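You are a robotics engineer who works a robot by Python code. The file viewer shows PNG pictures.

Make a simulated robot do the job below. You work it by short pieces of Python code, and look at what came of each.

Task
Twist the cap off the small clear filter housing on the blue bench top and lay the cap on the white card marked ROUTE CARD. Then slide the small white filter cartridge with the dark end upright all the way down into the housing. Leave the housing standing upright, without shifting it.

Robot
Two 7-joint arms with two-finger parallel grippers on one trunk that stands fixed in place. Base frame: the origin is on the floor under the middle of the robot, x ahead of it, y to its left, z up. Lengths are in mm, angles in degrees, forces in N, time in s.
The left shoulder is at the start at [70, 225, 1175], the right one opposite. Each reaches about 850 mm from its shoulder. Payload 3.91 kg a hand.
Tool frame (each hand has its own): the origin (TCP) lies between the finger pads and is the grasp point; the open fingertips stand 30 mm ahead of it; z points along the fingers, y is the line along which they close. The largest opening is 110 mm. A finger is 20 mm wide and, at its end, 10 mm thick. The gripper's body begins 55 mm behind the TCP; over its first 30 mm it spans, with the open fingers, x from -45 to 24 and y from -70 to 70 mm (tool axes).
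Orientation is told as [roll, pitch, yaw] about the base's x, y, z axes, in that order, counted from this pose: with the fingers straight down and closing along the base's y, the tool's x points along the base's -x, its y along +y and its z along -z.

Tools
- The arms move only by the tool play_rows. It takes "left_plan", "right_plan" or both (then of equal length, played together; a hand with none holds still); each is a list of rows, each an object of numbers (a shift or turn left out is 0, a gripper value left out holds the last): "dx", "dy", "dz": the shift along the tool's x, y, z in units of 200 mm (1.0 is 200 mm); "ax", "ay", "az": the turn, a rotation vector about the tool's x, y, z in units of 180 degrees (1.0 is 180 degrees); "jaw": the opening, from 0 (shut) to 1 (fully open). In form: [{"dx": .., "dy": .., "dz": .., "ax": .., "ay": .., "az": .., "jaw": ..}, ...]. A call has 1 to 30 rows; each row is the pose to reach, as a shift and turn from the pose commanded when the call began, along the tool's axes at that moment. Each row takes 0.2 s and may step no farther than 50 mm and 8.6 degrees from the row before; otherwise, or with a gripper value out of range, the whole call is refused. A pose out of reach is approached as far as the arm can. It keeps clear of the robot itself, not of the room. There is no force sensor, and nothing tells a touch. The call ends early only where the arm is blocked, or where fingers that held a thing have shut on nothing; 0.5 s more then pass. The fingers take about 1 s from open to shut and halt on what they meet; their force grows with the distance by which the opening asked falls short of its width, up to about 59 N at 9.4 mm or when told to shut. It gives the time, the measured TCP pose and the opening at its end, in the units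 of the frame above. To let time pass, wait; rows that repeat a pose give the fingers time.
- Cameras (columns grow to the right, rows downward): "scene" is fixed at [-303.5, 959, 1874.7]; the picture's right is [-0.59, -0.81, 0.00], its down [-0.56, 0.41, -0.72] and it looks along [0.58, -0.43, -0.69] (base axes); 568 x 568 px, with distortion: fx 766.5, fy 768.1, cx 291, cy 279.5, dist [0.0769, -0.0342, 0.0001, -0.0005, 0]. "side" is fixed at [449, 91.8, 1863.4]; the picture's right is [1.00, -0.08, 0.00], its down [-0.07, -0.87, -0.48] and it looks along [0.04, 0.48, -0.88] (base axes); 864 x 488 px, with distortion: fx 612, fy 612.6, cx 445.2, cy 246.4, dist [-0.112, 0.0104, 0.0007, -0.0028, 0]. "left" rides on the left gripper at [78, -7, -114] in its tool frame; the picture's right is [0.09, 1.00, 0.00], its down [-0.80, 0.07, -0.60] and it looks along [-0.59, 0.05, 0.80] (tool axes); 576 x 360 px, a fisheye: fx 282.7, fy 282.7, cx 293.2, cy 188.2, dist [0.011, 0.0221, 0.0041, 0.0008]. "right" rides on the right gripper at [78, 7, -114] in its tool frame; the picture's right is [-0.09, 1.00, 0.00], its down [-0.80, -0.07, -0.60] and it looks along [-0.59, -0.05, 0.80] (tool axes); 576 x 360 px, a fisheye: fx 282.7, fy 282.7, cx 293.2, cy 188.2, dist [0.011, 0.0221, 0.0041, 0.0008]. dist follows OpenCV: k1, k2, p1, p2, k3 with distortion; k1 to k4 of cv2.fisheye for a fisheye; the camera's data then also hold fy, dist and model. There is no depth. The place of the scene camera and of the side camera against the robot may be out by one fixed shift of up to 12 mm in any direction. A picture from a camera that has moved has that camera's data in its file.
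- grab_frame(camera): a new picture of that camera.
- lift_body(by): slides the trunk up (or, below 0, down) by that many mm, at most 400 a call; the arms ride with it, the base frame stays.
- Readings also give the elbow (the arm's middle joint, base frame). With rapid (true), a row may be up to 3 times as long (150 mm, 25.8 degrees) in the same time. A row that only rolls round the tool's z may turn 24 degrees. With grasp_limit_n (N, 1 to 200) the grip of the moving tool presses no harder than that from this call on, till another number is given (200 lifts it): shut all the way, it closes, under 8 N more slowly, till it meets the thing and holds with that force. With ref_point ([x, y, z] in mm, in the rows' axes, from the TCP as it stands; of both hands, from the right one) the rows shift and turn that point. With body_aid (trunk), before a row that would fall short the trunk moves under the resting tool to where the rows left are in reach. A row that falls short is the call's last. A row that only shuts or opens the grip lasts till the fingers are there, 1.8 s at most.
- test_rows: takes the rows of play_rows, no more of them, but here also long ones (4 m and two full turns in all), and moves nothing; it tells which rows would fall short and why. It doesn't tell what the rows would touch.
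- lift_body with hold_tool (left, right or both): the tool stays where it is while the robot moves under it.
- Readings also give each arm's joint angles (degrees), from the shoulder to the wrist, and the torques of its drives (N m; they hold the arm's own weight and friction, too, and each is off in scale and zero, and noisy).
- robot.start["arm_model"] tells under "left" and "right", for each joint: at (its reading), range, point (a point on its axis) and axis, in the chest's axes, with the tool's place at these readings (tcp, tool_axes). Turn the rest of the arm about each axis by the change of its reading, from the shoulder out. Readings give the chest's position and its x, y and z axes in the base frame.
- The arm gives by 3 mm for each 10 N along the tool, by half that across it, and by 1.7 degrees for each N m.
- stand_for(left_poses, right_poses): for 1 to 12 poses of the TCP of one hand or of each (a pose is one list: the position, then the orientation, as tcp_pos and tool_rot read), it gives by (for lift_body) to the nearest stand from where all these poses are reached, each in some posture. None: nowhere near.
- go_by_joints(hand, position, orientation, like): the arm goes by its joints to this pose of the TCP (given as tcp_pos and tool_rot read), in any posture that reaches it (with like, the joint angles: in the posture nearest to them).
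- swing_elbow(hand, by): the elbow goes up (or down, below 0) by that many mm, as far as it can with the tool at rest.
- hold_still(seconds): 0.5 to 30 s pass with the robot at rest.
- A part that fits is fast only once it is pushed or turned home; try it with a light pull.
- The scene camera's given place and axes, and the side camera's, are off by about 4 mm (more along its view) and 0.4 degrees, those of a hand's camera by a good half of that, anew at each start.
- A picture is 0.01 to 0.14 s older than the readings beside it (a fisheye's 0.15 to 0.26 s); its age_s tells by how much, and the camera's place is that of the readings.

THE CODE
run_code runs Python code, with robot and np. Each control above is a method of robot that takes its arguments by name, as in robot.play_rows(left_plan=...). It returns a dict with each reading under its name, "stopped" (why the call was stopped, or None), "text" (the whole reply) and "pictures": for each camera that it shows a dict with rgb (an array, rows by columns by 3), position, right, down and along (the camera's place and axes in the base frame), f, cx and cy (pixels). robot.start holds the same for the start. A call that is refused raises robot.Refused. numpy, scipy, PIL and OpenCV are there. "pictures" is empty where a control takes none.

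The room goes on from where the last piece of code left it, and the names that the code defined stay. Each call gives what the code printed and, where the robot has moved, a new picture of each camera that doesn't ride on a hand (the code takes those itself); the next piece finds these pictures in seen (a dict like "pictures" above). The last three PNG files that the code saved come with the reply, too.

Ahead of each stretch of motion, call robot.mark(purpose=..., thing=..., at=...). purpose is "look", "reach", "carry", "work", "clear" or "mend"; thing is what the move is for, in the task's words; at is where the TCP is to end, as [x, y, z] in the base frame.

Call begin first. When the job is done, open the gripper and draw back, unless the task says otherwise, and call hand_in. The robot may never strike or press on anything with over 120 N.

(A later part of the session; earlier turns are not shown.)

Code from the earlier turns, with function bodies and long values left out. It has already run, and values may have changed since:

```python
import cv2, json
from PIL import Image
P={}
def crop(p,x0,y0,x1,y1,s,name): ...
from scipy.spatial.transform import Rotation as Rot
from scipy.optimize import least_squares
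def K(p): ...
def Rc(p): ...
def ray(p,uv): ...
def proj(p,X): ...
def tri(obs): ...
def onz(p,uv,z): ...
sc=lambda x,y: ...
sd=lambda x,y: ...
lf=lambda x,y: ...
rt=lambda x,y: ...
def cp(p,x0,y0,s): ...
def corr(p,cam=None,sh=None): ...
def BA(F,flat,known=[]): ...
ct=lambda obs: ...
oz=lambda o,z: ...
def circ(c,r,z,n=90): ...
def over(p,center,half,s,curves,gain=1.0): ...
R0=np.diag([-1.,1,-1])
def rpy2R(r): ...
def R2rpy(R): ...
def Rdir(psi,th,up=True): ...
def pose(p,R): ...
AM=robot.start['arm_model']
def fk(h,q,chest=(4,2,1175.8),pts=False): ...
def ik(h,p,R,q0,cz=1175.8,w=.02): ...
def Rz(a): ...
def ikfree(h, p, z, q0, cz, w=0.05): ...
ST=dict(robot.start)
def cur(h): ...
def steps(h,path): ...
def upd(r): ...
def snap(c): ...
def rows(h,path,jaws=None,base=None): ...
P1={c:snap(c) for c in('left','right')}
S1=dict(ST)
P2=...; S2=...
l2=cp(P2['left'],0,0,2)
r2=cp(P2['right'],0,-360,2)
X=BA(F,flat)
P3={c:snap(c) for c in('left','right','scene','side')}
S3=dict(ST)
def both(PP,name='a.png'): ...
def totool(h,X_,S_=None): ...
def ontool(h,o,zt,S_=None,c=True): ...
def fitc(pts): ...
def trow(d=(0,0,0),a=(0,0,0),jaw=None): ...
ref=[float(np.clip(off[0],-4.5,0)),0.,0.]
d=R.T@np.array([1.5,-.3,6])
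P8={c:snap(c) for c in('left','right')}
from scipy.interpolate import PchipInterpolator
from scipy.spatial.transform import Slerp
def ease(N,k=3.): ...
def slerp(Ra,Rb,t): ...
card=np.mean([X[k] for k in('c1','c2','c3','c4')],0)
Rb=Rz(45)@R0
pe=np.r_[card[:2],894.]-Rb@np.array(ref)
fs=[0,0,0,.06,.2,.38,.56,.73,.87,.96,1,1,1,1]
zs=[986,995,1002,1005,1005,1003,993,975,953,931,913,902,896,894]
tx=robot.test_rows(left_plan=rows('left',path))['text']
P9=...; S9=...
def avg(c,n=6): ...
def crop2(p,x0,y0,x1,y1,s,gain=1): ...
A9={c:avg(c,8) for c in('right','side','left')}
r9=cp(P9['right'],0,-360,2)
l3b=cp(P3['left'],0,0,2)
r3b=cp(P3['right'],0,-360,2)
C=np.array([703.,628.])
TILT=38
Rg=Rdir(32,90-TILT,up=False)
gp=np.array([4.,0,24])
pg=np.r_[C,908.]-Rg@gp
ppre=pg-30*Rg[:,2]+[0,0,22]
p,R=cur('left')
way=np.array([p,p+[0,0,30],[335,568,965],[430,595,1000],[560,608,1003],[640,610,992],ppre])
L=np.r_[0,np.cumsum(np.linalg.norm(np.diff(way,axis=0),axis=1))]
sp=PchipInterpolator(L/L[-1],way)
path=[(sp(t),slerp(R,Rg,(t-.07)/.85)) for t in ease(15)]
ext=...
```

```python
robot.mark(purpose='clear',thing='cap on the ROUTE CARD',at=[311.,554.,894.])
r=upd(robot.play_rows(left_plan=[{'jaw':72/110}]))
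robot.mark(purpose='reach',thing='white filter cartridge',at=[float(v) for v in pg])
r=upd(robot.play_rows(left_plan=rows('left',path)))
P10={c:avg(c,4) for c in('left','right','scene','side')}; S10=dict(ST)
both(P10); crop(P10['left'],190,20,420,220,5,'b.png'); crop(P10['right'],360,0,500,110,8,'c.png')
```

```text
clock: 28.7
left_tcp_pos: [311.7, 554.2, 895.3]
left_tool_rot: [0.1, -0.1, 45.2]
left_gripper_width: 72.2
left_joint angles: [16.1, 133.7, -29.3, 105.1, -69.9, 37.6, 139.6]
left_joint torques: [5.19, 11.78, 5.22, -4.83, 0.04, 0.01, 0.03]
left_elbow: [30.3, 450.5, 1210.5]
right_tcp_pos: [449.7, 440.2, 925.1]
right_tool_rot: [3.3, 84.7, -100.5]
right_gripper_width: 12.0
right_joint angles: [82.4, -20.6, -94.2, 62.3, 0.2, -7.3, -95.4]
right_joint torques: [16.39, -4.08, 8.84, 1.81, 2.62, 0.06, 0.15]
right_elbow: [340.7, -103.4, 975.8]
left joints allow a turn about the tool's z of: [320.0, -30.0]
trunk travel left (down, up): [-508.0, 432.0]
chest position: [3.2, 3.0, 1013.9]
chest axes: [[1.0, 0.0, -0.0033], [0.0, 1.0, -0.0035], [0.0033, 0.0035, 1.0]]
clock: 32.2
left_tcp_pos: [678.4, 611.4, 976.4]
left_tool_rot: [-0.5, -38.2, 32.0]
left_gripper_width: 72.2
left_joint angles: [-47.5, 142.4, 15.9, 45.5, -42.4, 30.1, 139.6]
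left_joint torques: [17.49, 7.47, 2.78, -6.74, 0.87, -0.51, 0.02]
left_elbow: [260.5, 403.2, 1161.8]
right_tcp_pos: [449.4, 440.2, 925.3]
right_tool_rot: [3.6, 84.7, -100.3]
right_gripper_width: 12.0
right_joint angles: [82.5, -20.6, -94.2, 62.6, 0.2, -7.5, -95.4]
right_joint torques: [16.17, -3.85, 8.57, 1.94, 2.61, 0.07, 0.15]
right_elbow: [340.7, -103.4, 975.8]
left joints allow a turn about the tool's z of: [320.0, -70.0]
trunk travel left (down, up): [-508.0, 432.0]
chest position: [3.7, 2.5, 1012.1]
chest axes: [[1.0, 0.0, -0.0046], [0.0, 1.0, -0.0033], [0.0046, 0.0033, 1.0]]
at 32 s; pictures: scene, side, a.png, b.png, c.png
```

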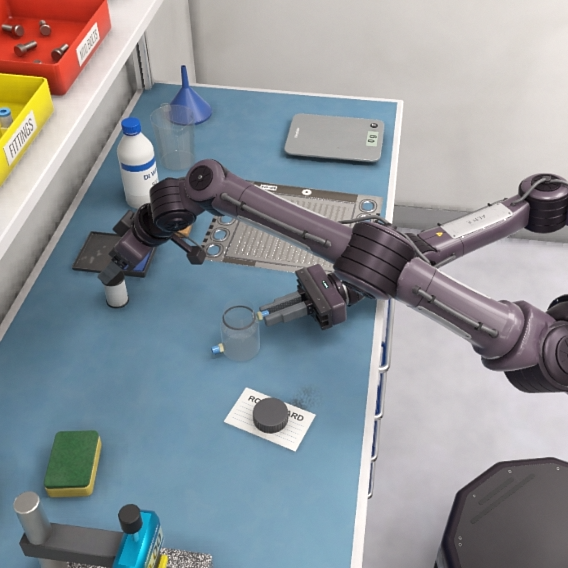

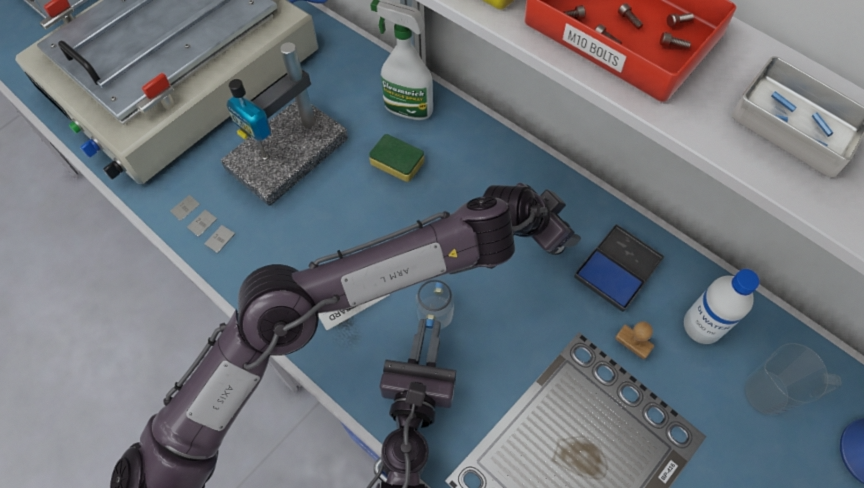

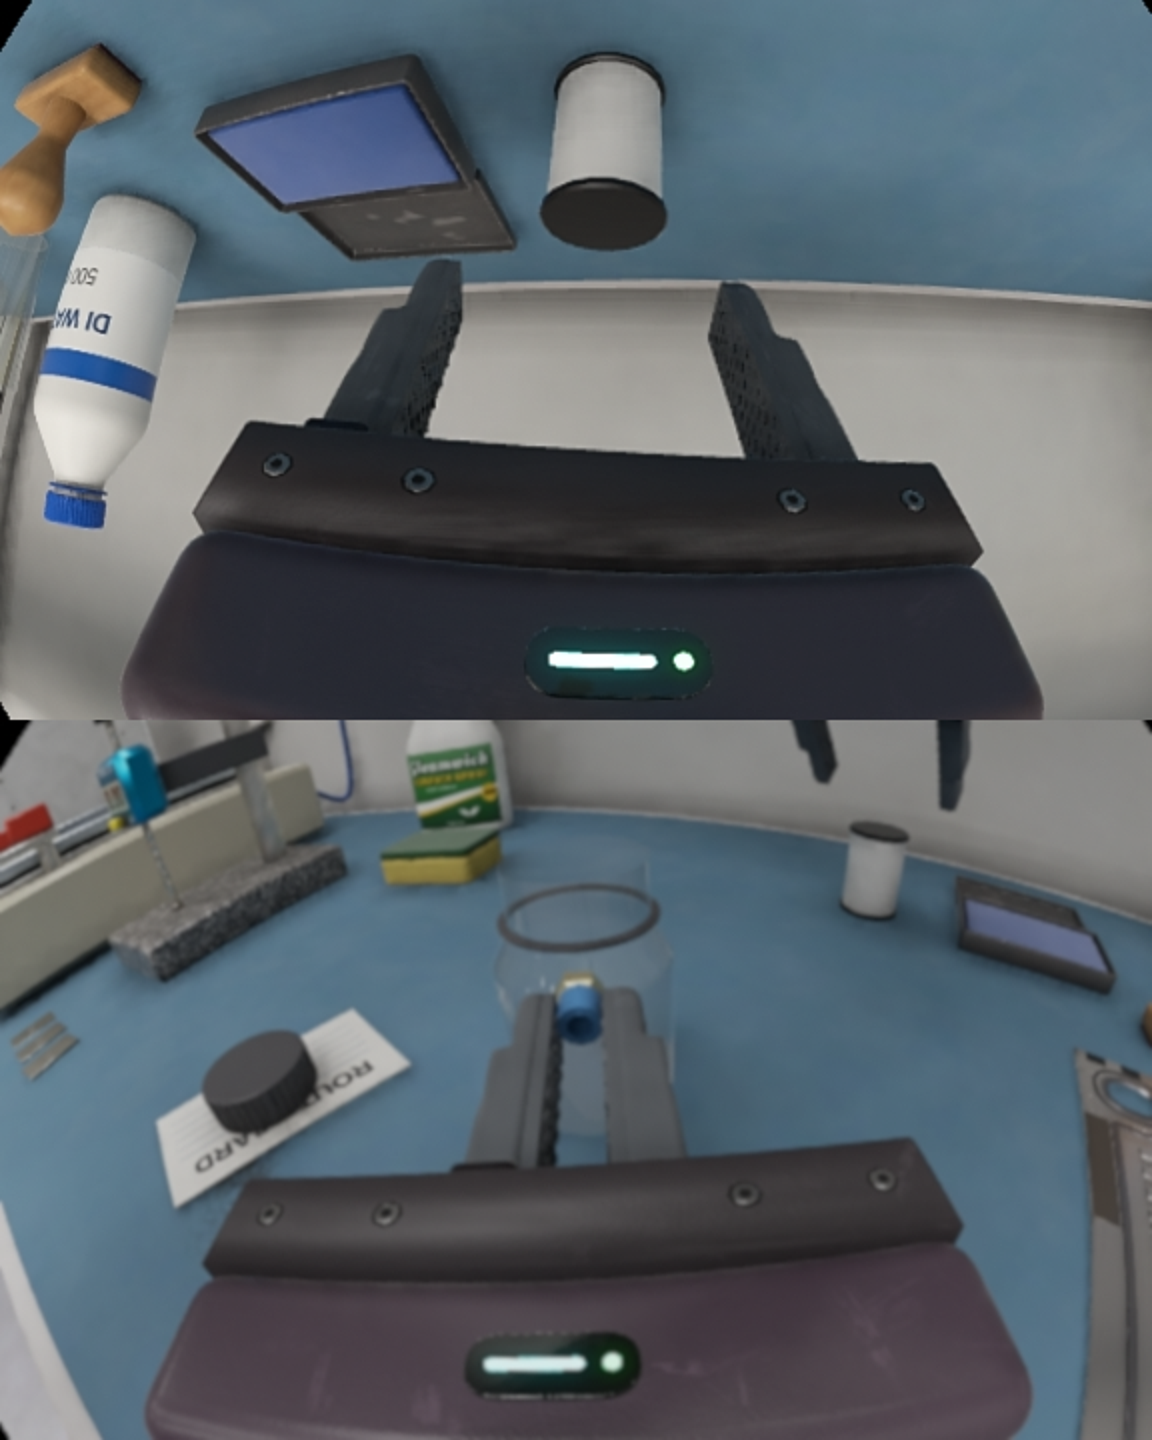

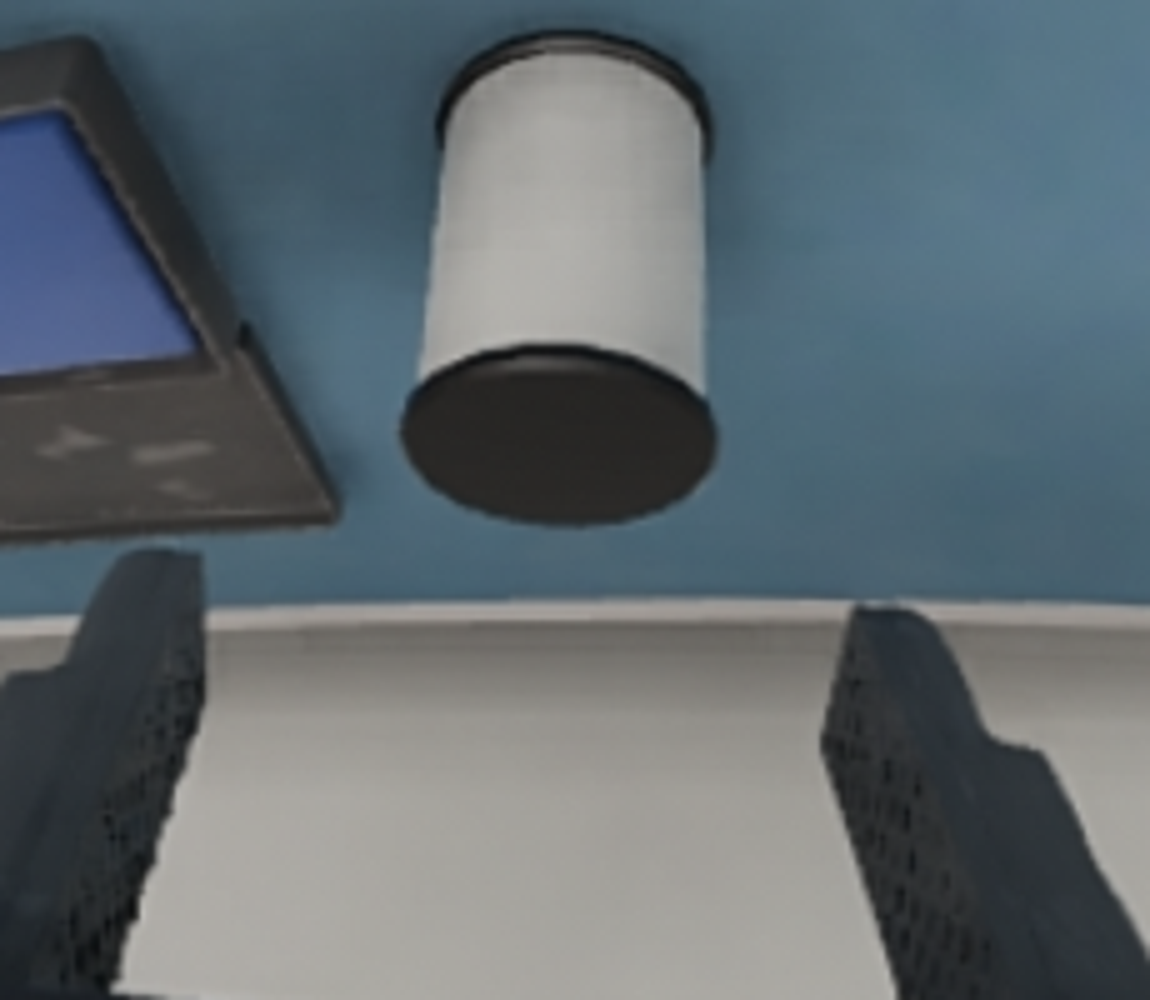

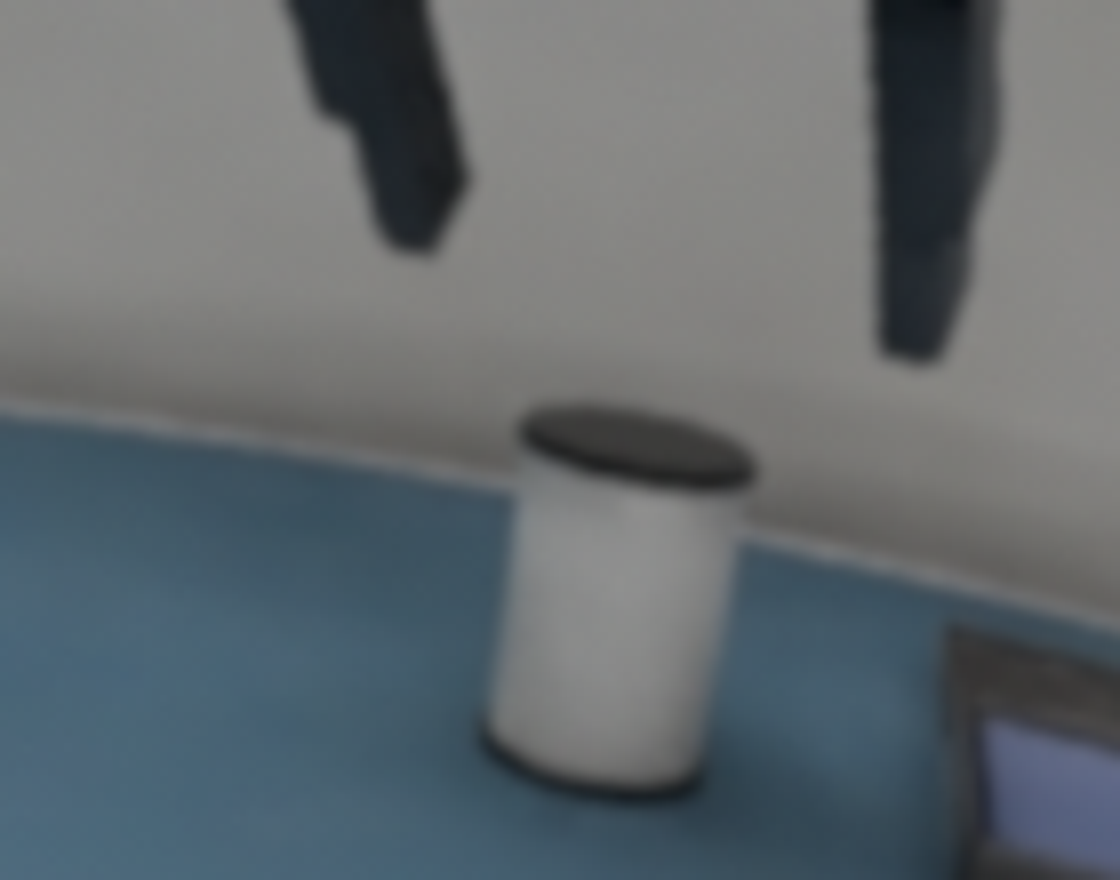

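```python
prs=[(P,robot.start),(P1,S1),(P2,S2),(P3,S3),(P9,S9),(P10,S10)]
TC={}
for h in('left','right'):
    Rs=[rpy2R(S_[h+'_tool_rot']).T@Rc(PP[h]) for PP,S_ in prs]
    ps=np.array([totool(h,PP[h]['position'],S_) for PP,S_ in prs]); print(ps.round(1).tolist())
    TC[h]=[np.array([78,-7 if h=='left' else 7,-114.]),Rot.from_matrix(Rs).mean().as_matrix()]
def toolcam(h,v=np.zeros(6)):
    q=dict(P[h]); q['position']=TC[h][0]+v[:3]; q['right'],q['down'],q['along']=(TC[h][1]@Rot.from_rotvec(np.radians(v[3:])).as_matrix()).T; return q
obs=[]
for w,y0,us in[(84.1,40,[(152,450),(158,590),(903,512),(868,650)]),(69.8,40,[(203,455),(207,590),(853,507),(820,637)]),(72.1,20,[(201,555),(206,697),(856,607),(821,745)])]:
    for (sx,sy),u in zip([(1,-1),(-1,-1),(1,1),(-1,1)],us): obs.append((sx,sy,w,cp(None,190,y0,5)(*u)[1]))
def res(x):
    q=toolcam('left',x[:6]); return np.r_[np.concatenate([(proj(q,[sx*x[7],sy*(w/2+x[6]),30])[0]-u)/.7 for sx,sy,w,u in obs]),x[:3]/1.7,x[3:6]/.2,x[6]/.5,(x[7]-9.7)/.5]
s_=least_squares(res,np.r_[np.zeros(7),10]); VL=s_.x[:6]; print(s_.x.round(2),np.sqrt(np.mean(s_.fun**2)))
def leftcam(p,S_):
    q=toolcam('left',VL); R=rpy2R(S_['left_tool_rot']); q['rgb']=p['rgb']
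    q['position']=R@q['position']+S_['left_tcp_pos']
    for k in('right','down','along'): q[k]=R@q[k]
    return q
q=leftcam(P10['left'],S10); u10=cp(q,190,20,5)
for z in(859,860.3,862): print('bottom',z,fitc([onz(*u10(*u),z) for u in[(575,28),(500,46),(655,50),(455,82),(697,88),(437,120),(714,128)]]))
for z in(916,918,920): print('top',z,fitc([onz(*u10(*u),z) for u in[(400,438),(719,444),(565,526),(460,502),(665,505),(555,360)]]))
```

```text
[[78.1, -6.3, -114.8], [76.5, -9.3, -113.5], [77.4, -7.8, -114.4], [77.9, -7.4, -114.0], [77.2, -4.7, -112.7], [78.5, -7.5, -114.2]]
[[75.9, 5.5, -114.4], [79.4, 9.0, -112.9], [74.7, 9.2, -114.6], [76.3, 7.7, -113.0], [76.7, 8.6, -113.8], [76.9, 8.7, -113.7]]
[-0.81 -0.71  1.51 -0.   -0.03 -0.11  1.21  9.22] 1.0029680859333747
bottom 859 (array([703.5, 630.5,  20.9]), np.float64(0.51))
bottom 860.3 (array([702.4, 629.7,  20.8]), np.float64(0.5))
bottom 862 (array([701. , 628.7,  20.5]), np.float64(0.5))
top 916 (array([706.2, 632.5,  21.4]), np.float64(0.63))
top 918 (array([703.5, 630.7,  20.9]), np.float64(0.63))
top 920 (array([700.9, 628.7,  20.5]), np.float64(0.61))
at 32 s; pictures: none, as the robot has not moved
```

```python
C=np.array([702.,629.5])
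pg=np.r_[C,911.5]-Rg@gp; print(pg)
p,R=cur('left')
ts=ease(6,2.)
path=[(p+(pg-p)*np.array([min(1,t*1.25),min(1,t*1.25),t]),slerp(R,Rg,t)) for t in ts]
r=upd(robot.play_rows(left_plan=rows('left',path,[72-12*t for t in ts])))
P11={c:snap(c) for c in('left','right')}; S11=dict(ST)
print(cur('left')[0]-pg)
if np.linalg.norm(cur('left')[0]-pg)<3:
    r=upd(robot.play_rows(left_plan=[{'jaw':0}],grasp_limit_n=18))
P12={c:avg(c,4) for c in('left','right','scene')}; S12=dict(ST)
crop(P11['left'],190,20,420,220,5,'a.png'); crop(P12['left'],190,20,420,220,5,'b.png'); crop(P12['scene'],75,240,165,330,10,'c.png')
```

```text
[692.14243107 623.34030729 932.87490399]
clock: 34.4
left_tcp_pos: [690.5, 624.1, 932.9]
left_tool_rot: [0.0, -37.8, 32.1]
left_gripper_width: 60.2
left_joint angles: [-55.2, 142.1, 17.3, 40.8, -38.5, 29.9, 141.0]
left_joint torques: [17.95, 6.61, 2.09, -7.24, 0.77, -0.43, -0.01]
left_elbow: [278.7, 402.3, 1136.6]
right_tcp_pos: [449.6, 440.2, 925.2]
right_tool_rot: [3.5, 84.6, -100.4]
right_gripper_width: 12.0
right_joint angles: [82.5, -20.6, -94.2, 62.6, 0.2, -7.5, -95.4]
right_joint torques: [16.44, -4.11, 8.67, 1.82, 2.6, 0.02, 0.14]
right_elbow: [340.7, -103.4, 975.8]
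left joints allow a turn about the tool's z of: [330.0, -50.0]
trunk travel left (down, up): [-508.0, 432.0]
chest position: [3.8, 2.5, 1012.1]
chest axes: [[1.0, 0.0, -0.0046], [0.0, 1.0, -0.0034], [0.0046, 0.0034, 1.0]]
[-1.64243107  0.75969271  0.02509601]
clock: 38.3
left_tcp_pos: [690.1, 624.8, 930.5]
left_tool_rot: [0.4, -38.2, 32.0]
left_gripper_width: 0.6
left_joint angles: [-55.4, 142.2, 17.4, 40.8, -38.7, 29.5, 141.0]
left_joint torques: [18.46, 6.43, 2.55, -7.02, 0.88, -0.51, 0.04]
left_elbow: [277.6, 404.4, 1134.3]
right_tcp_pos: [449.6, 440.3, 925.1]
right_tool_rot: [3.4, 84.7, -100.4]
right_gripper_width: 12.0
right_joint angles: [82.5, -20.6, -94.2, 62.6, 0.2, -7.5, -95.4]
right_joint torques: [16.42, -3.93, 8.74, 1.86, 2.61, 0.02, 0.16]
right_elbow: [340.7, -103.4, 975.8]
left joints allow a turn about the tool's z of: [330.0, -50.0]
trunk travel left (down, up): [-508.0, 432.0]
chest position: [3.9, 2.5, 1012.1]
chest axes: [[1.0, 0.0, -0.0047], [0.0, 1.0, -0.0034], [0.0047, 0.0034, 1.0]]
at 38 s; pictures: scene, side, a.png, b.png, c.png
```

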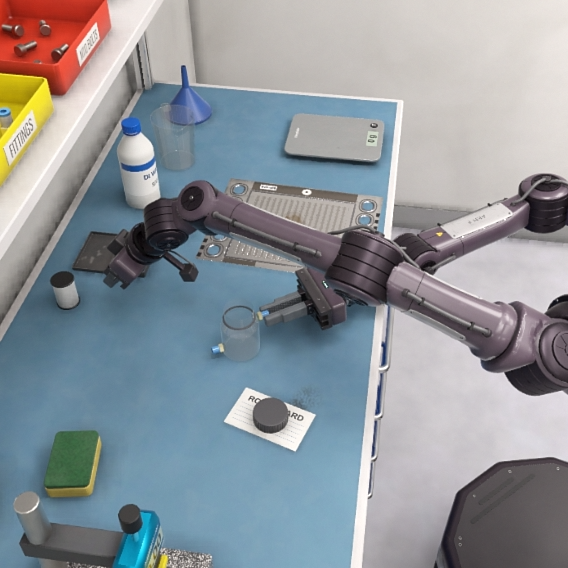

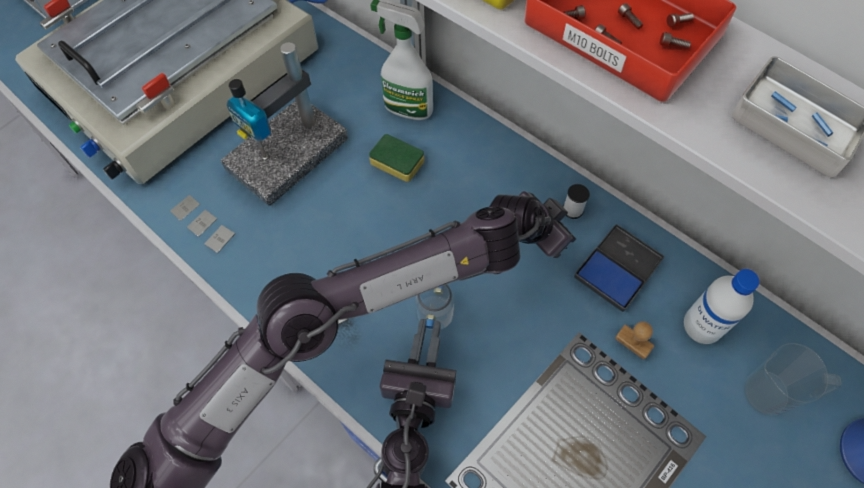

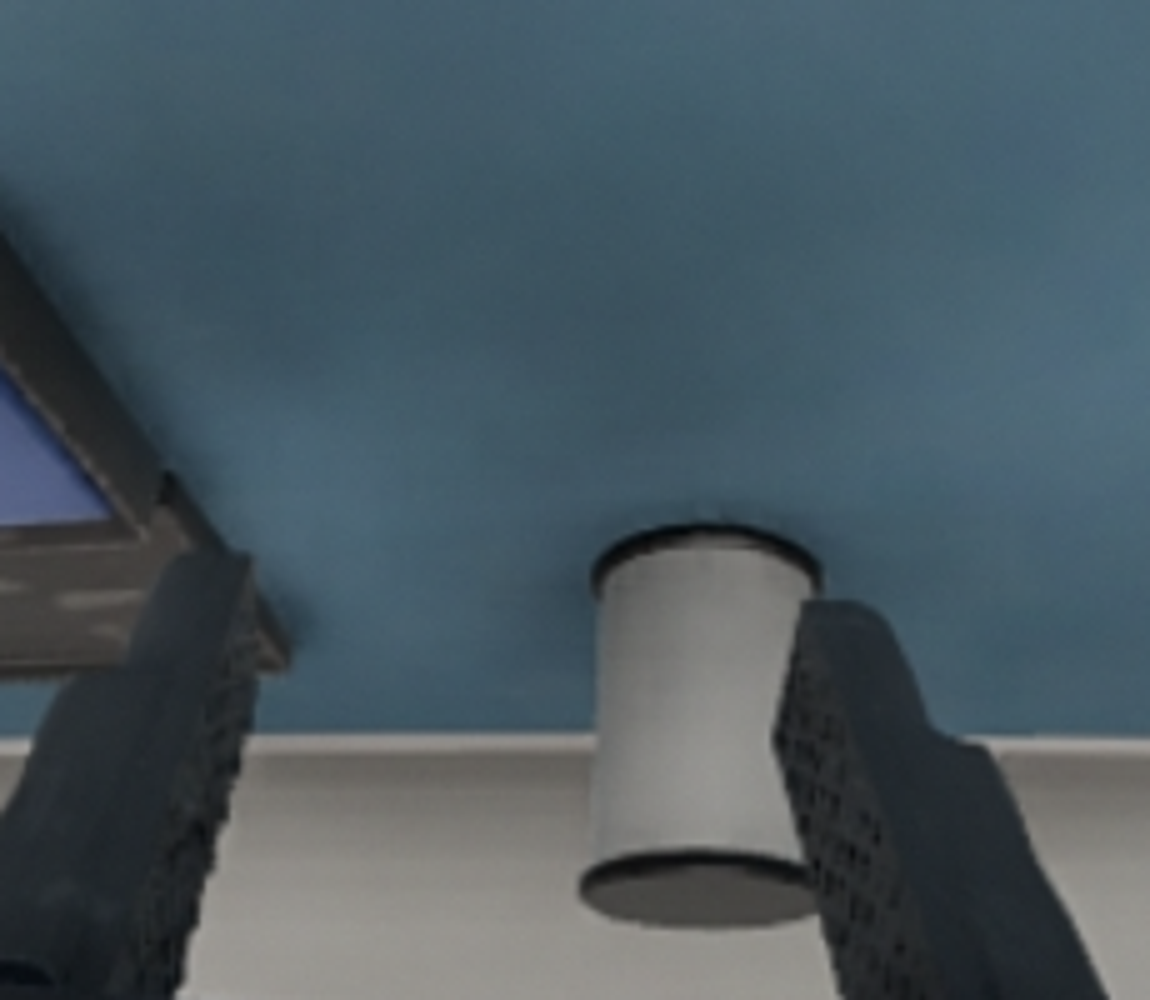

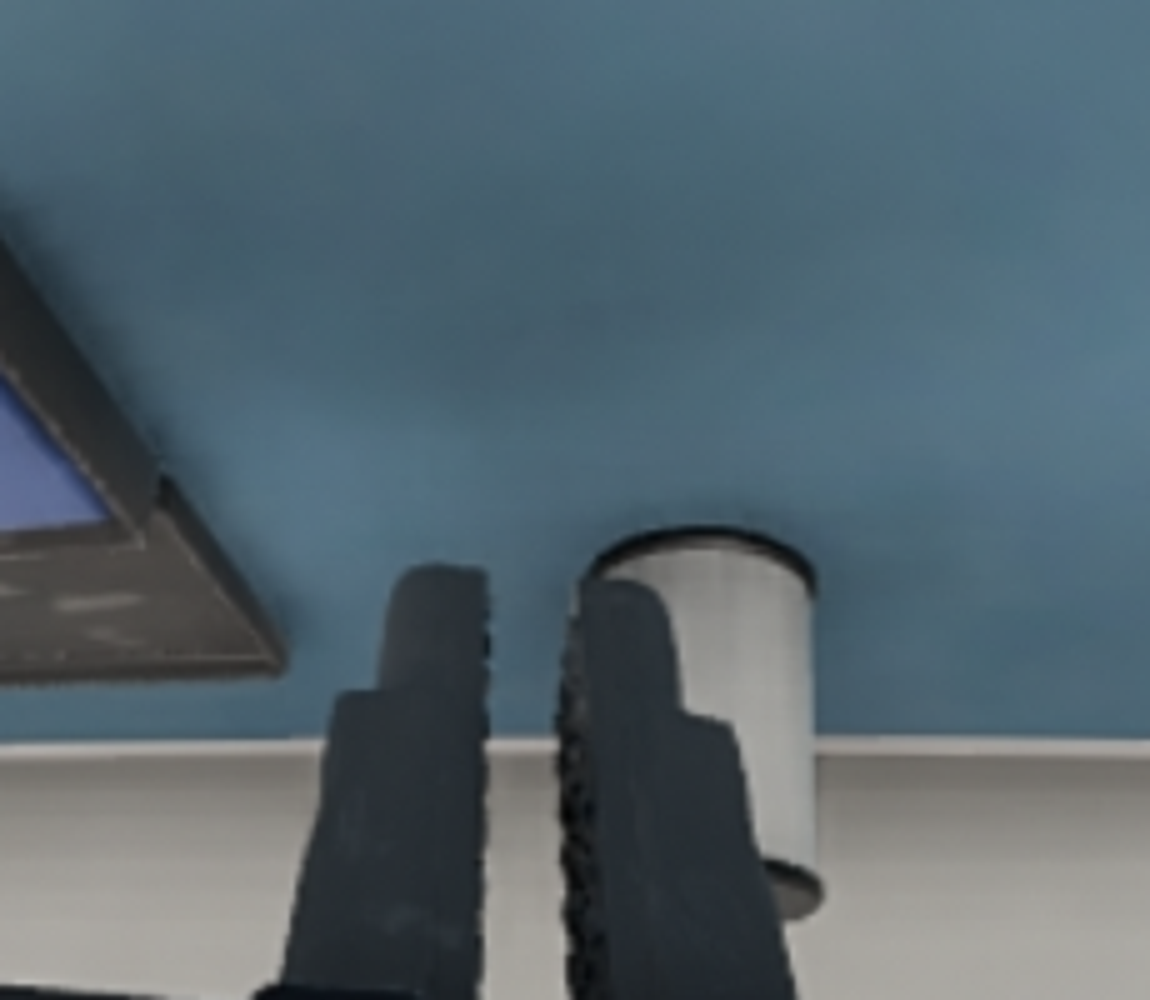

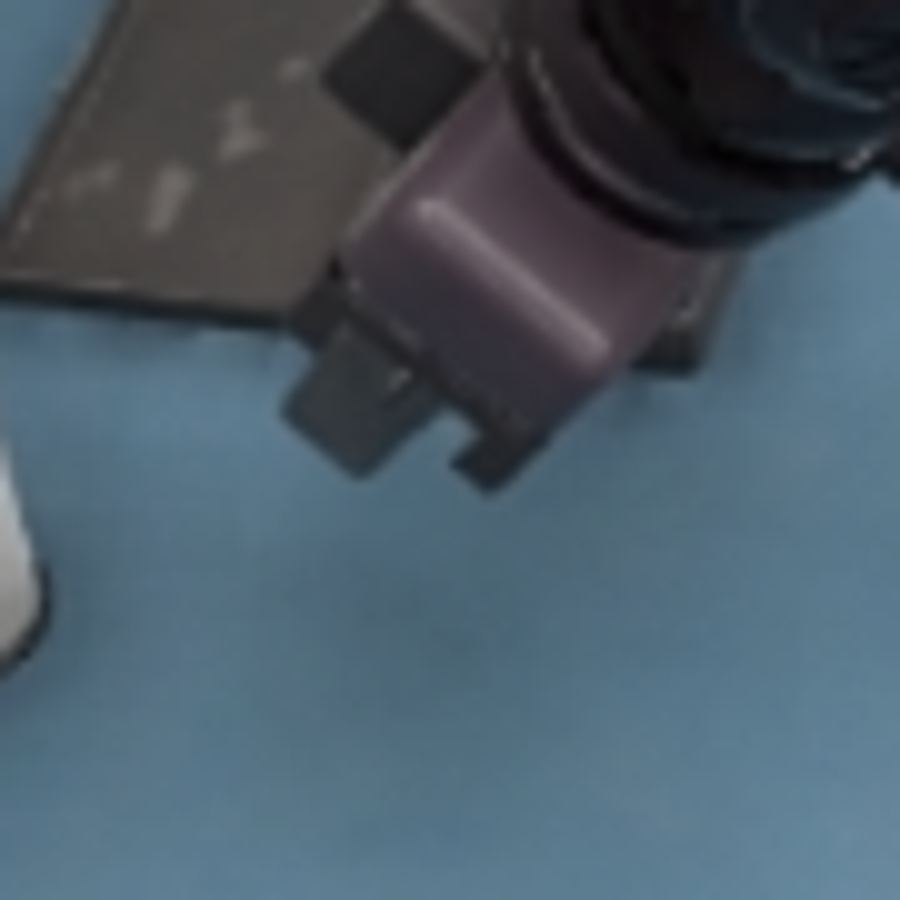

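```python
P13={c:avg(c,4) for c in('left','right','scene','side')}; S13=dict(ST)
q=leftcam(P11['left'],S11); u11=cp(q,190,20,5)
for z in(859,860.3,862): print('bottom',z,fitc([onz(*u11(*u),z) for u in[(710,522),(650,529),(770,531),(605,555),(812,560),(590,585),(823,585)]]))
C2=fitc([onz(*u11(*u),860.3) for u in[(710,522),(650,529),(770,531),(605,555),(812,560),(590,585),(823,585)]])[0][:2]
cv=[circ(C2,20.4,918.8),circ(C2,20.4,860.3)]
ims=[over(P13[c],[*C2,890],30,10,cv,1.3) for c in('scene','side','right')]+[over(P11['left'],[*C2,890],60,5,cv,1.3)]
Image.fromarray(np.vstack([np.hstack(ims[:2]),np.hstack(ims[2:])])).save('a.png')
Image.fromarray(np.hstack([crop2(P10['left'],255,15,350,135,7,1.5),crop2(P11['left'],285,105,380,225,7,1.5)])).save('b.png')
both(P13,'c.png')
```

```text
bottom 859 (array([751.6, 704.9,  20.9]), np.float64(0.93))
bottom 860.3 (array([749.7, 703.1,  20.7]), np.float64(0.87))
bottom 862 (array([747.3, 700.8,  20.3]), np.float64(0.86))
scene origin 36 261 scale 10
side origin 543 171 scale 10
right origin 401 28 scale 10
left origin 267 105 scale 5
at 38 s; pictures: a.png, b.png, c.png
```

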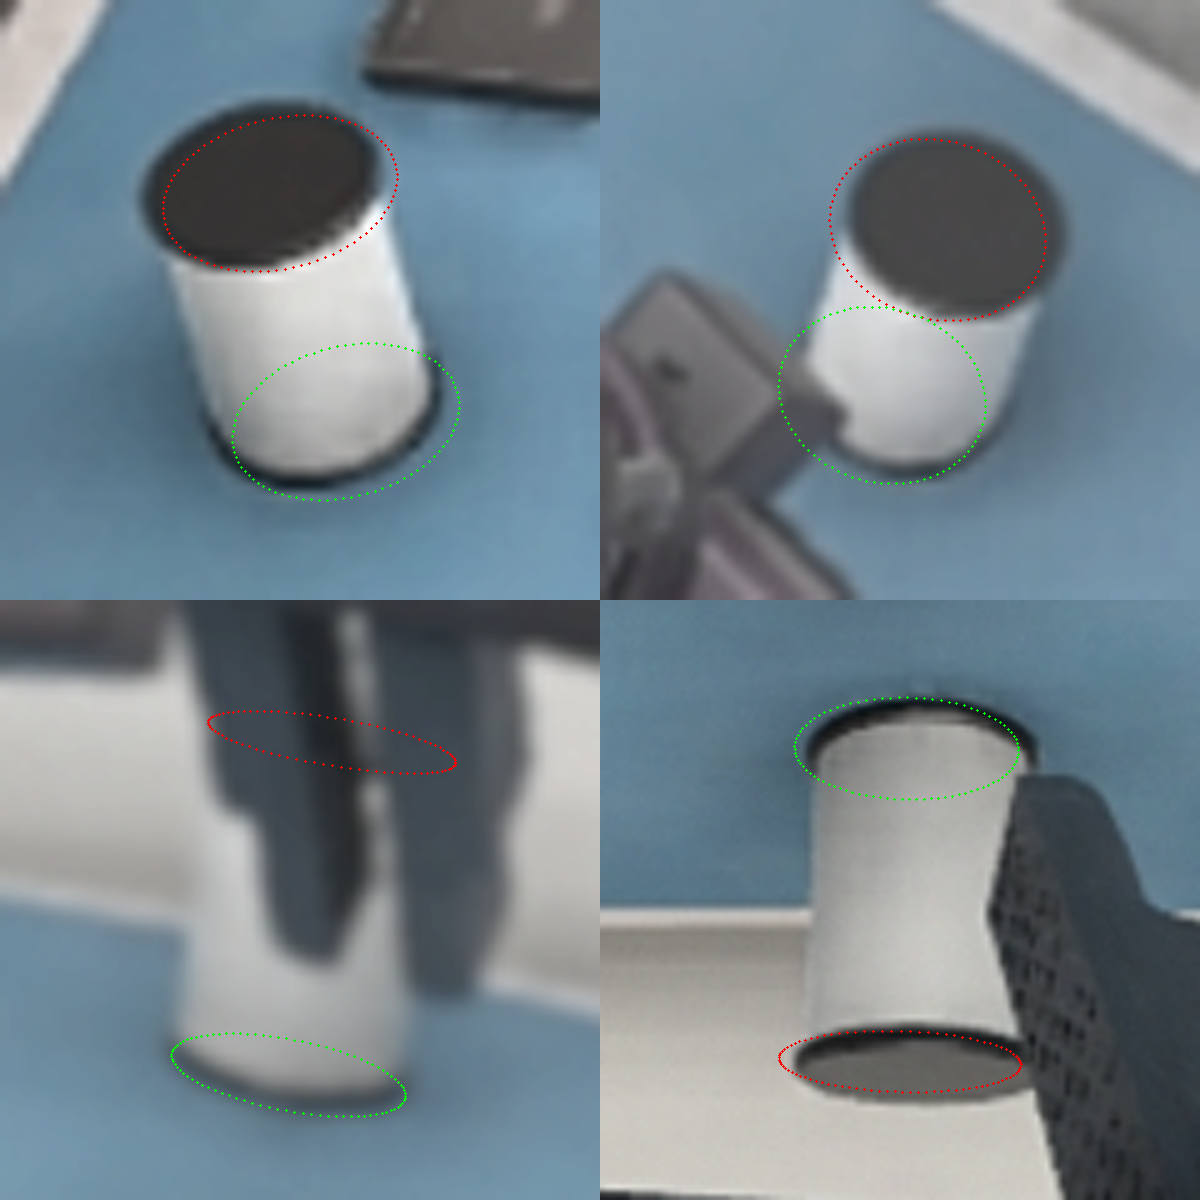

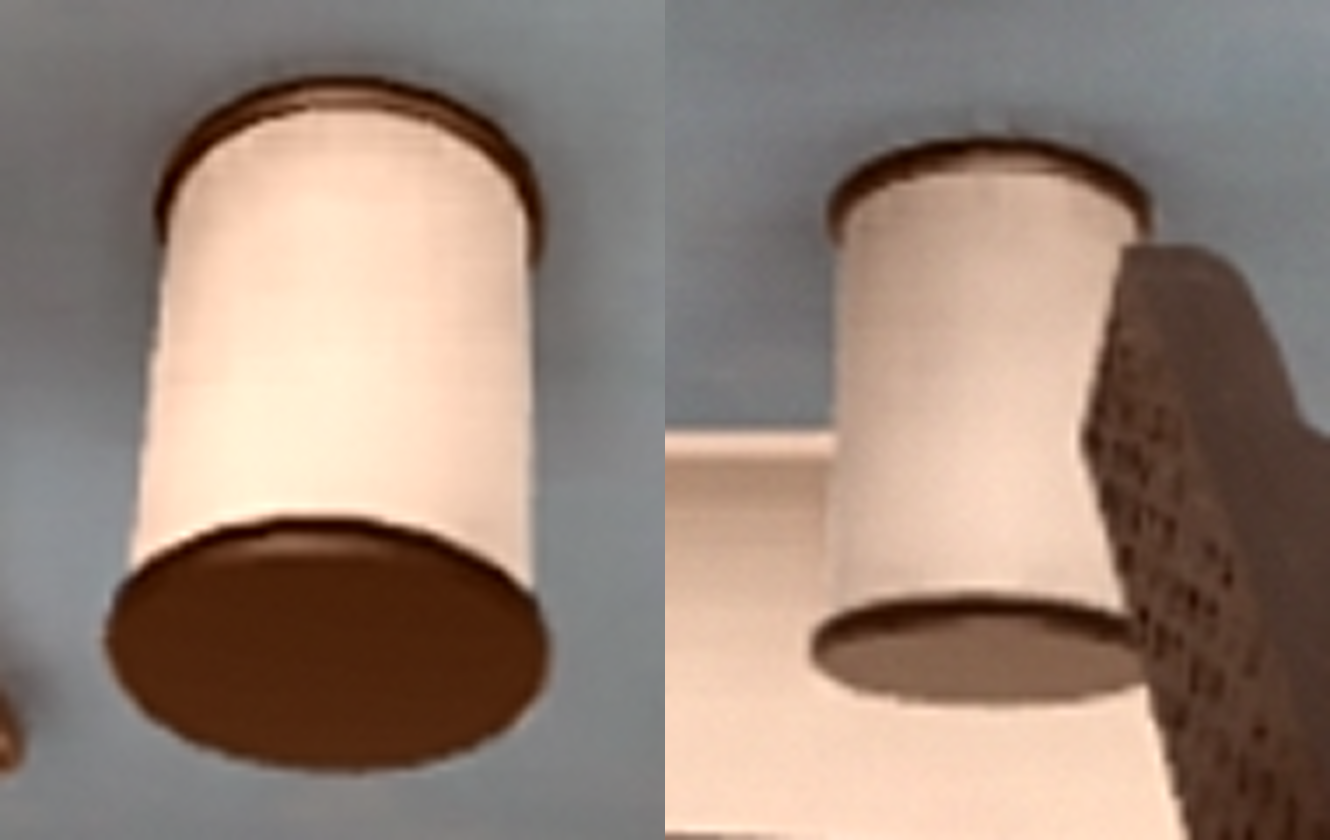

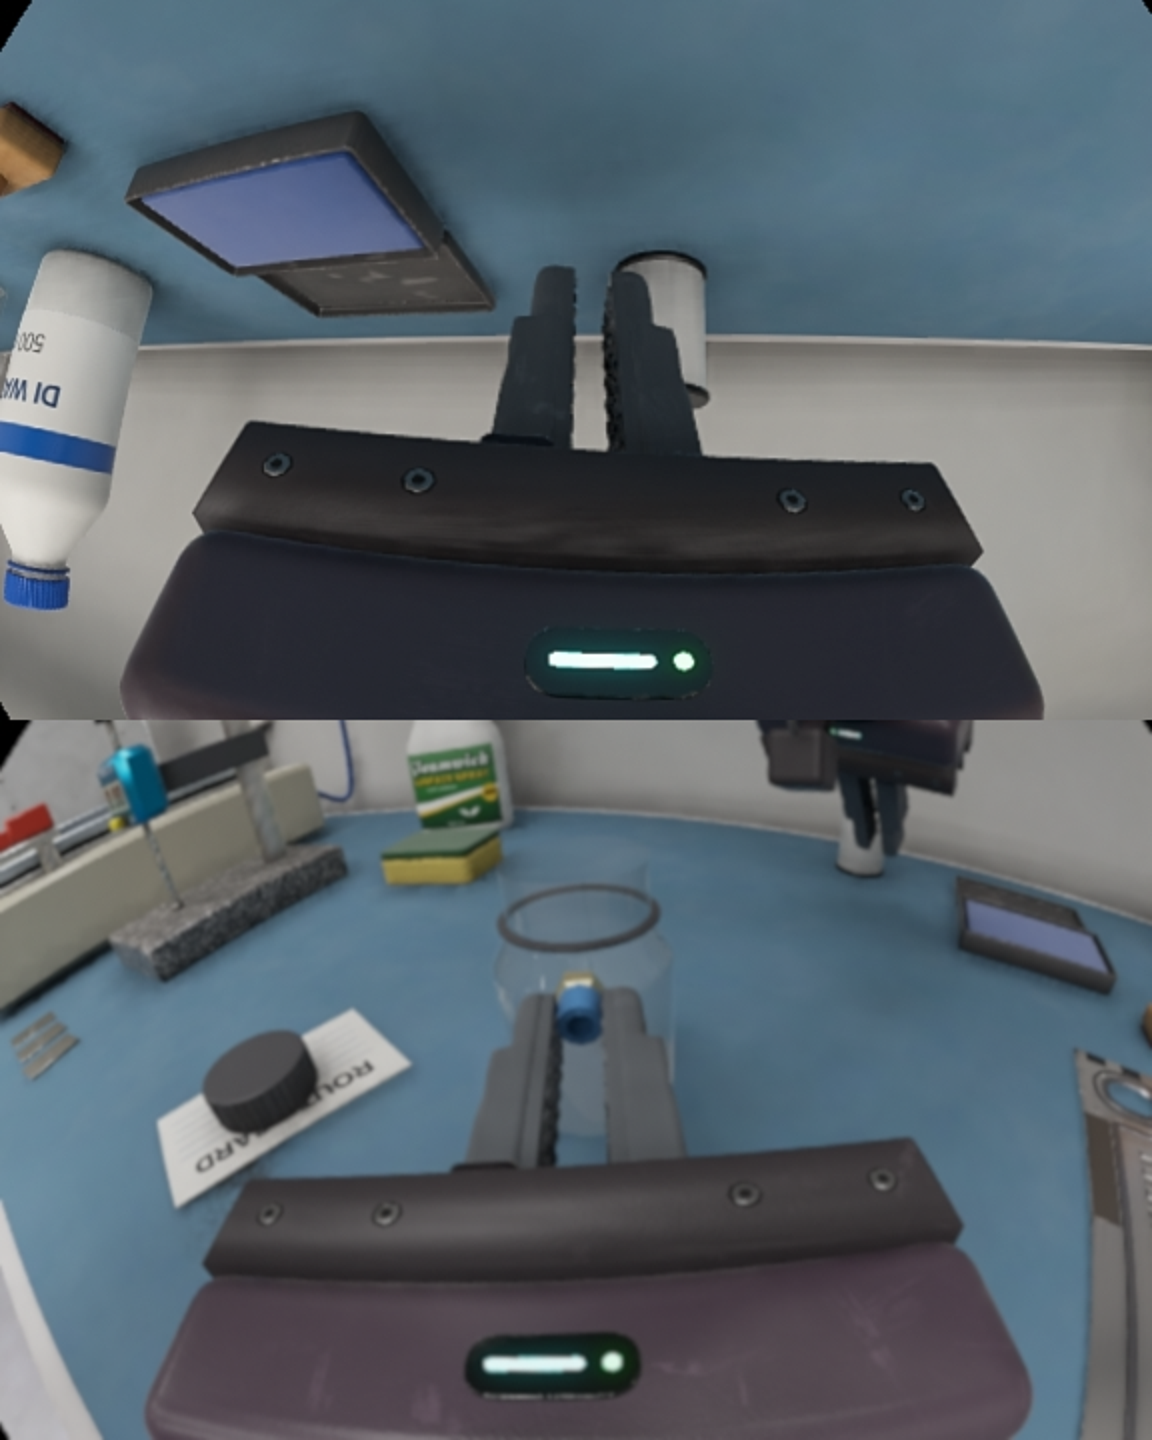

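```python
C2=np.array([751.5,704.])
qn=np.array(ST['left_joint angles']); cz=ST['chest position'][2]
bias=fk('left',qn,(4,2,cz))[0]-cur('left')[0]; print('fk bias',bias.round(1))
for t in (52,56,60,64,68,72,78):
    for psi in (35,):
        Rt=Rdir(psi,90-t,False); pt=np.r_[C2,909]-Rt@np.array([0,0,23.])
        q,e=ik('left',pt+bias,Rt,qn,cz,.005); PT=fk('left',q,(4,2,cz),True)[2]
        print(t,psi,q.round(),round(e,1),'elbow',PT[3].round(),'j5',PT[4].round())
        pth=[(pt-d*np.array([.82,.575,0]),Rt) for d in(50,30,20,15,10,5,0,-4)]
        print('   ',robot.test_rows(left_plan=rows('left',pth,[65]*8))['text'],'|',robot.stand_for(left_poses=[pose(pt,Rt)])['text'])
```

```text
fk bias [-3.5 -4.   6.6]
52 35 [-66. 145.  -6.  31.  -5.  25. 172.] 11.8 elbow [ 303.  396. 1094.] j5 [ 540.  552. 1059.]
    left hand would fall short: row 5, 6, 7, 8 (row 5: joint 1, 2, 7 at its end (1 is at the shoulder); short by 7.0 mm and 0.0 degrees; no clear posture reaches the last pose from here; with body_aid the robot looks for a place from which the rows are in reach) | by: None
56 35 [-66. 145.  -5.  33.  -5.  20. 171.] 5.8 elbow [ 303.  397. 1094.] j5 [ 540.  551. 1051.]
    left hand would fall short: row 6, 7, 8 (row 6: joint 1, 2, 7 at its end (1 is at the shoulder); short by 5.0 mm and 0.0 degrees; another posture of the arm reaches the last pose; with body_aid the robot looks for a place from which the rows are in reach) | by: None
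60 35 [-66. 145.  -4.  34.  -6.  15. 170.] 0.7 elbow [ 301.  399. 1093.] j5 [ 539.  550. 1042.]
    left hand would fall short: row 7, 8 (row 7: joint 1, 2, 7 at its end (1 is at the shoulder); short by 4.0 mm and 0.0 degrees; another posture of the arm reaches the last pose; with body_aid the robot looks for a place from which the rows are in reach) | by: None
64 35 [-66. 137.  19.  37. -16.   5. 148.] 0.0 elbow [ 284.  423. 1087.] j5 [ 536.  548. 1037.]
    left hand would fall short: row 8 (row 8: joint 1, 2, 7 at its end (1 is at the shoulder); short by 4.0 mm and 0.0 degrees; another posture of the arm reaches the last pose; with body_aid the robot looks for a place from which the rows are in reach) | by: None
68 35 [-65. 135.  21.  41. -14.  -2. 146.] 0.0 elbow [ 276.  431. 1087.] j5 [ 529.  548. 1025.]
    every row is in reach | by: None
72 35 [-65. 134.  20.  44. -10.  -8. 146.] 0.0 elbow [ 271.  436. 1086.] j5 [ 523.  549. 1012.]
    every row is in reach | by: None
78 35 [-66. 133.  18.  47.  -5. -15. 146.] 0.0 elbow [ 269.  440. 1082.] j5 [516. 551. 991.]
    every row is in reach | by: 0.0
at 38 s; pictures: scene, side
```

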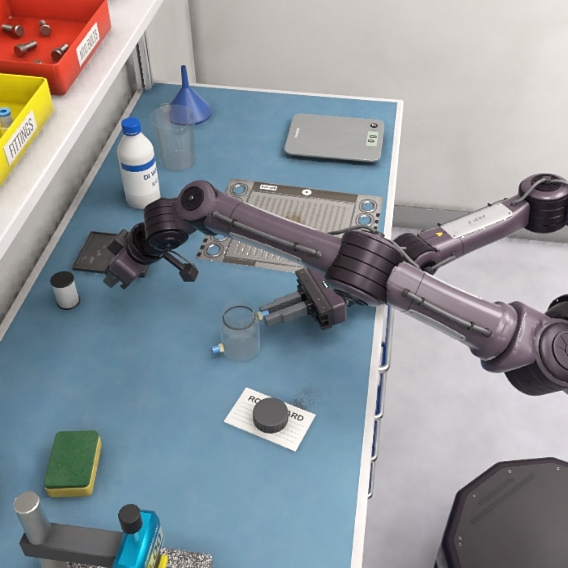

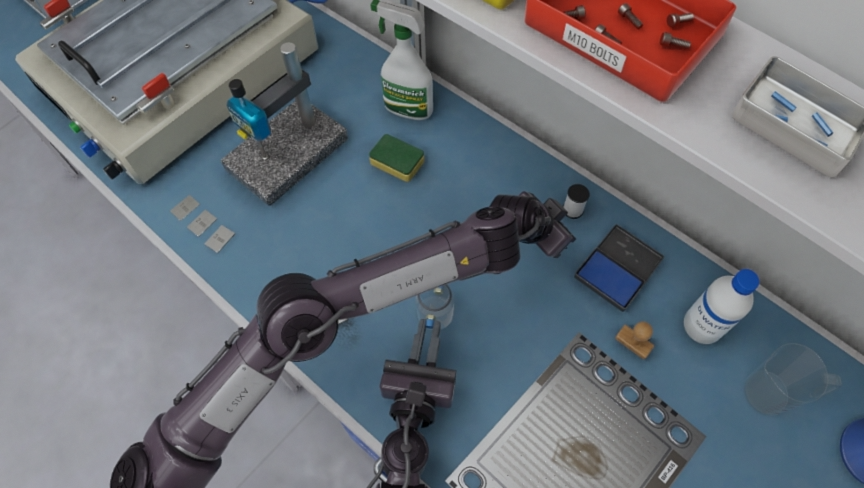

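```python
lo,hi=np.array(AM['left']['range']).T
def nullscan(p,R,q0):
    for j3 in range(-60,71,15):
        def res(x):
            q=np.insert(x,2,j3); pp,RR=fk('left',q,(4,2,cz)); return np.r_[pp-bias-p,np.degrees(Rot.from_matrix(RR@R.T).as_rotvec())*3]
        l,h=np.delete(lo,2),np.delete(hi,2)
        s=least_squares(res,np.clip(np.delete(q0,2),l+.1,h-.1),bounds=(l,h),max_nfev=60)
        if np.linalg.norm(s.fun)<2:
            q=np.insert(s.x,2,j3); PT=fk('left',q,(4,2,cz),True)[2]
            print('  ',q.round(),'elb',(PT[3]-bias).round(),'j5',(PT[4]-bias).round(),'j6',(PT[5]-bias).round())
TILT=68
Rg=Rdir(35,90-TILT,True); gp=np.array([0,0,22.])
pg=np.r_[C2,913]-Rg@gp; hd=np.array([np.cos(np.radians(35)),np.sin(np.radians(35)),0])
ppre=pg-35*hd+[0,0,22]; print(pg,ppre)
q0=np.array([-60,138,15,45,-15,0,-35.])
print('pre');nullscan(ppre,Rg,q0);print('grasp');nullscan(pg,Rg,q0)
p,R=cur('left')
Rm=R@Rz(180)   # roll about the tool's z
path=[];jw=[]
n1,n2=10,6
pm=p+(ppre-p)*[.55,.55,0]+[0,0,28]
for t in ease(n1,2.): path.append((p+(pm-p)*t,R@Rz(180*t))); jw.append(15+55*t)
for t in ease(n2,2.): path.append((pm+(ppre-pm)*t,slerp(Rm,Rg,t))); jw.append(70)
print(steps('left',path))
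H2=np.array([467.,508])
for psi in (25,10,-5):
    Ri=Rdir(psi,90-TILT,True); pi_=np.r_[H2,1022]-Ri@gp
    ext=path+[(pg,Rg),(pg+4*hd,Rg),(pg+[-4,-3,25],Rg),(pg+[-50,-35,90],Rg),((pg+pi_)/2+[0,0,58],slerp(Rg,Ri,.5)),(pi_,Ri),(pi_-[0,0,25],Ri),(pi_-[0,0,54],Ri)]
    print(psi,robot.test_rows(left_plan=rows('left',ext,jw+[60,60]+[40]*6))['text'])
    nullscan(pi_-[0,0,54],Ri,np.array([0,138,0,110,-30,0,-35.]))
```

```text
[734.7908999  692.30016215 921.24134506] [706.12057835 672.22498688 943.24134506]
pre
   [-49. 139.   0.  58. -11.  -5. -22.] elb [ 258.  425. 1140.] j5 [ 506.  535. 1048.] j6 [ 562.  571. 1014.]
   [-50. 131.  15.  57. -17.  -8. -36.] elb [ 242.  450. 1120.] j5 [ 504.  539. 1050.] j6 [ 562.  571. 1014.]
   [-54. 125.  30.  57. -22. -11. -48.] elb [ 231.  468. 1098.] j5 [ 503.  543. 1051.] j6 [ 562.  571. 1014.]
   [-60. 121.  45.  56. -25. -15. -58.] elb [ 224.  479. 1076.] j5 [ 501.  548. 1051.] j6 [ 562.  571. 1014.]
grasp
   [-63. 142.   0.  42.  -6.   1. -15.] elb [ 295.  412. 1094.] j5 [ 533.  551. 1019.] j6 [590. 591. 992.]
   [-64. 137.  15.  41. -12.  -1. -29.] elb [ 284.  429. 1085.] j5 [ 534.  552. 1021.] j6 [590. 591. 992.]
(np.float64(5.4), np.float64(20.0))
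25 every row is in reach
   [ 76. 118. -60. 134. -46. -29. -55.] elb [ -44.  502. 1045.] j5 [ 228.  429. 1091.] j6 [ 289.  425. 1047.]
   [ 49. 129. -45. 135. -31. -25. -47.] elb [ -49.  472. 1133.] j5 [ 229.  423. 1093.] j6 [ 289.  425. 1047.]
   [-17.  60.  60. 131. -79. -41. -68.] elb [ 44. 497. 873.] j5 [ 228.  447. 1085.] j6 [ 289.  425. 1047.]
10 every row is in reach
   [ 62. 130. -60. 130. -20.  -7. -67.] elb [ -80.  470. 1098.] j5 [ 205.  470. 1079.] j6 [ 273.  474. 1047.]
-5 every row is in reach
   [ 42. 138. -60. 122.   7.  14. -69.] elb [ -58.  444. 1169.] j5 [ 200.  515. 1069.] j6 [ 271.  525. 1047.]
at 38 s; pictures: scene, side
```

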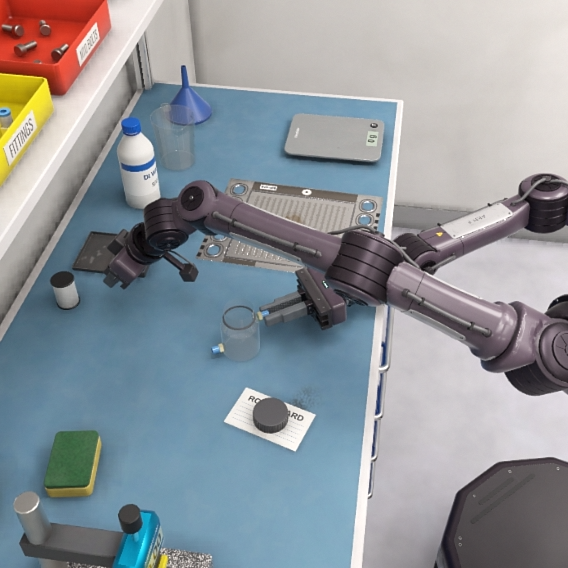

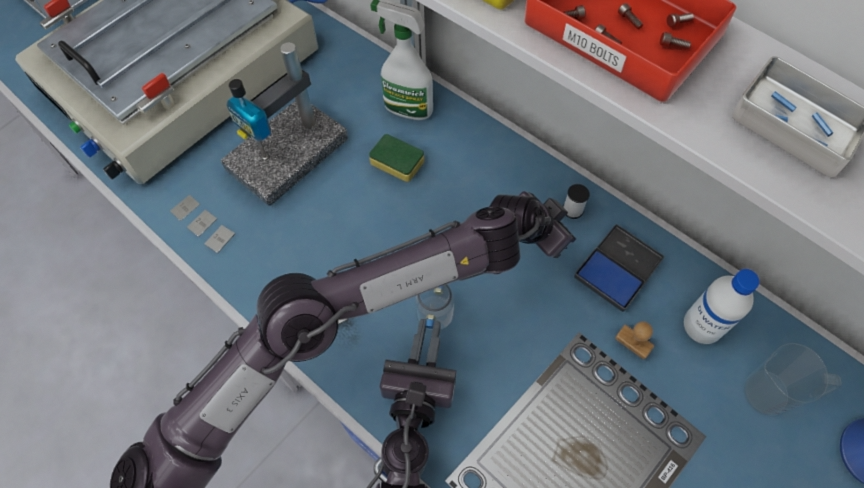

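```python
robot.mark(purpose='mend',thing='white filter cartridge: reach it at its new place',at=[float(v) for v in pg])
r=upd(robot.play_rows(left_plan=rows('left',path,jw)))
P14={c:avg(c,3) for c in('left','right','scene','side')}; S14=dict(ST)
both(P14); crop(P14['left'],190,20,420,220,5,'b.png'); crop(P14['scene'],30,225,150,325,9,'c.png')
```

```text
Traceback (most recent call last):
  File "code31", line 3, in <module>
    r=upd(robot.play_rows(left_plan=rows('left',path,jw)))
          ~~~~~~~~~~~~~~~^^^^^^^^^^^^^^^^^^^^^^^^^^^^^^^^
Refused: row 1 steps farther than a row can; nothing moved
at 38 s; pictures: scene, side
```

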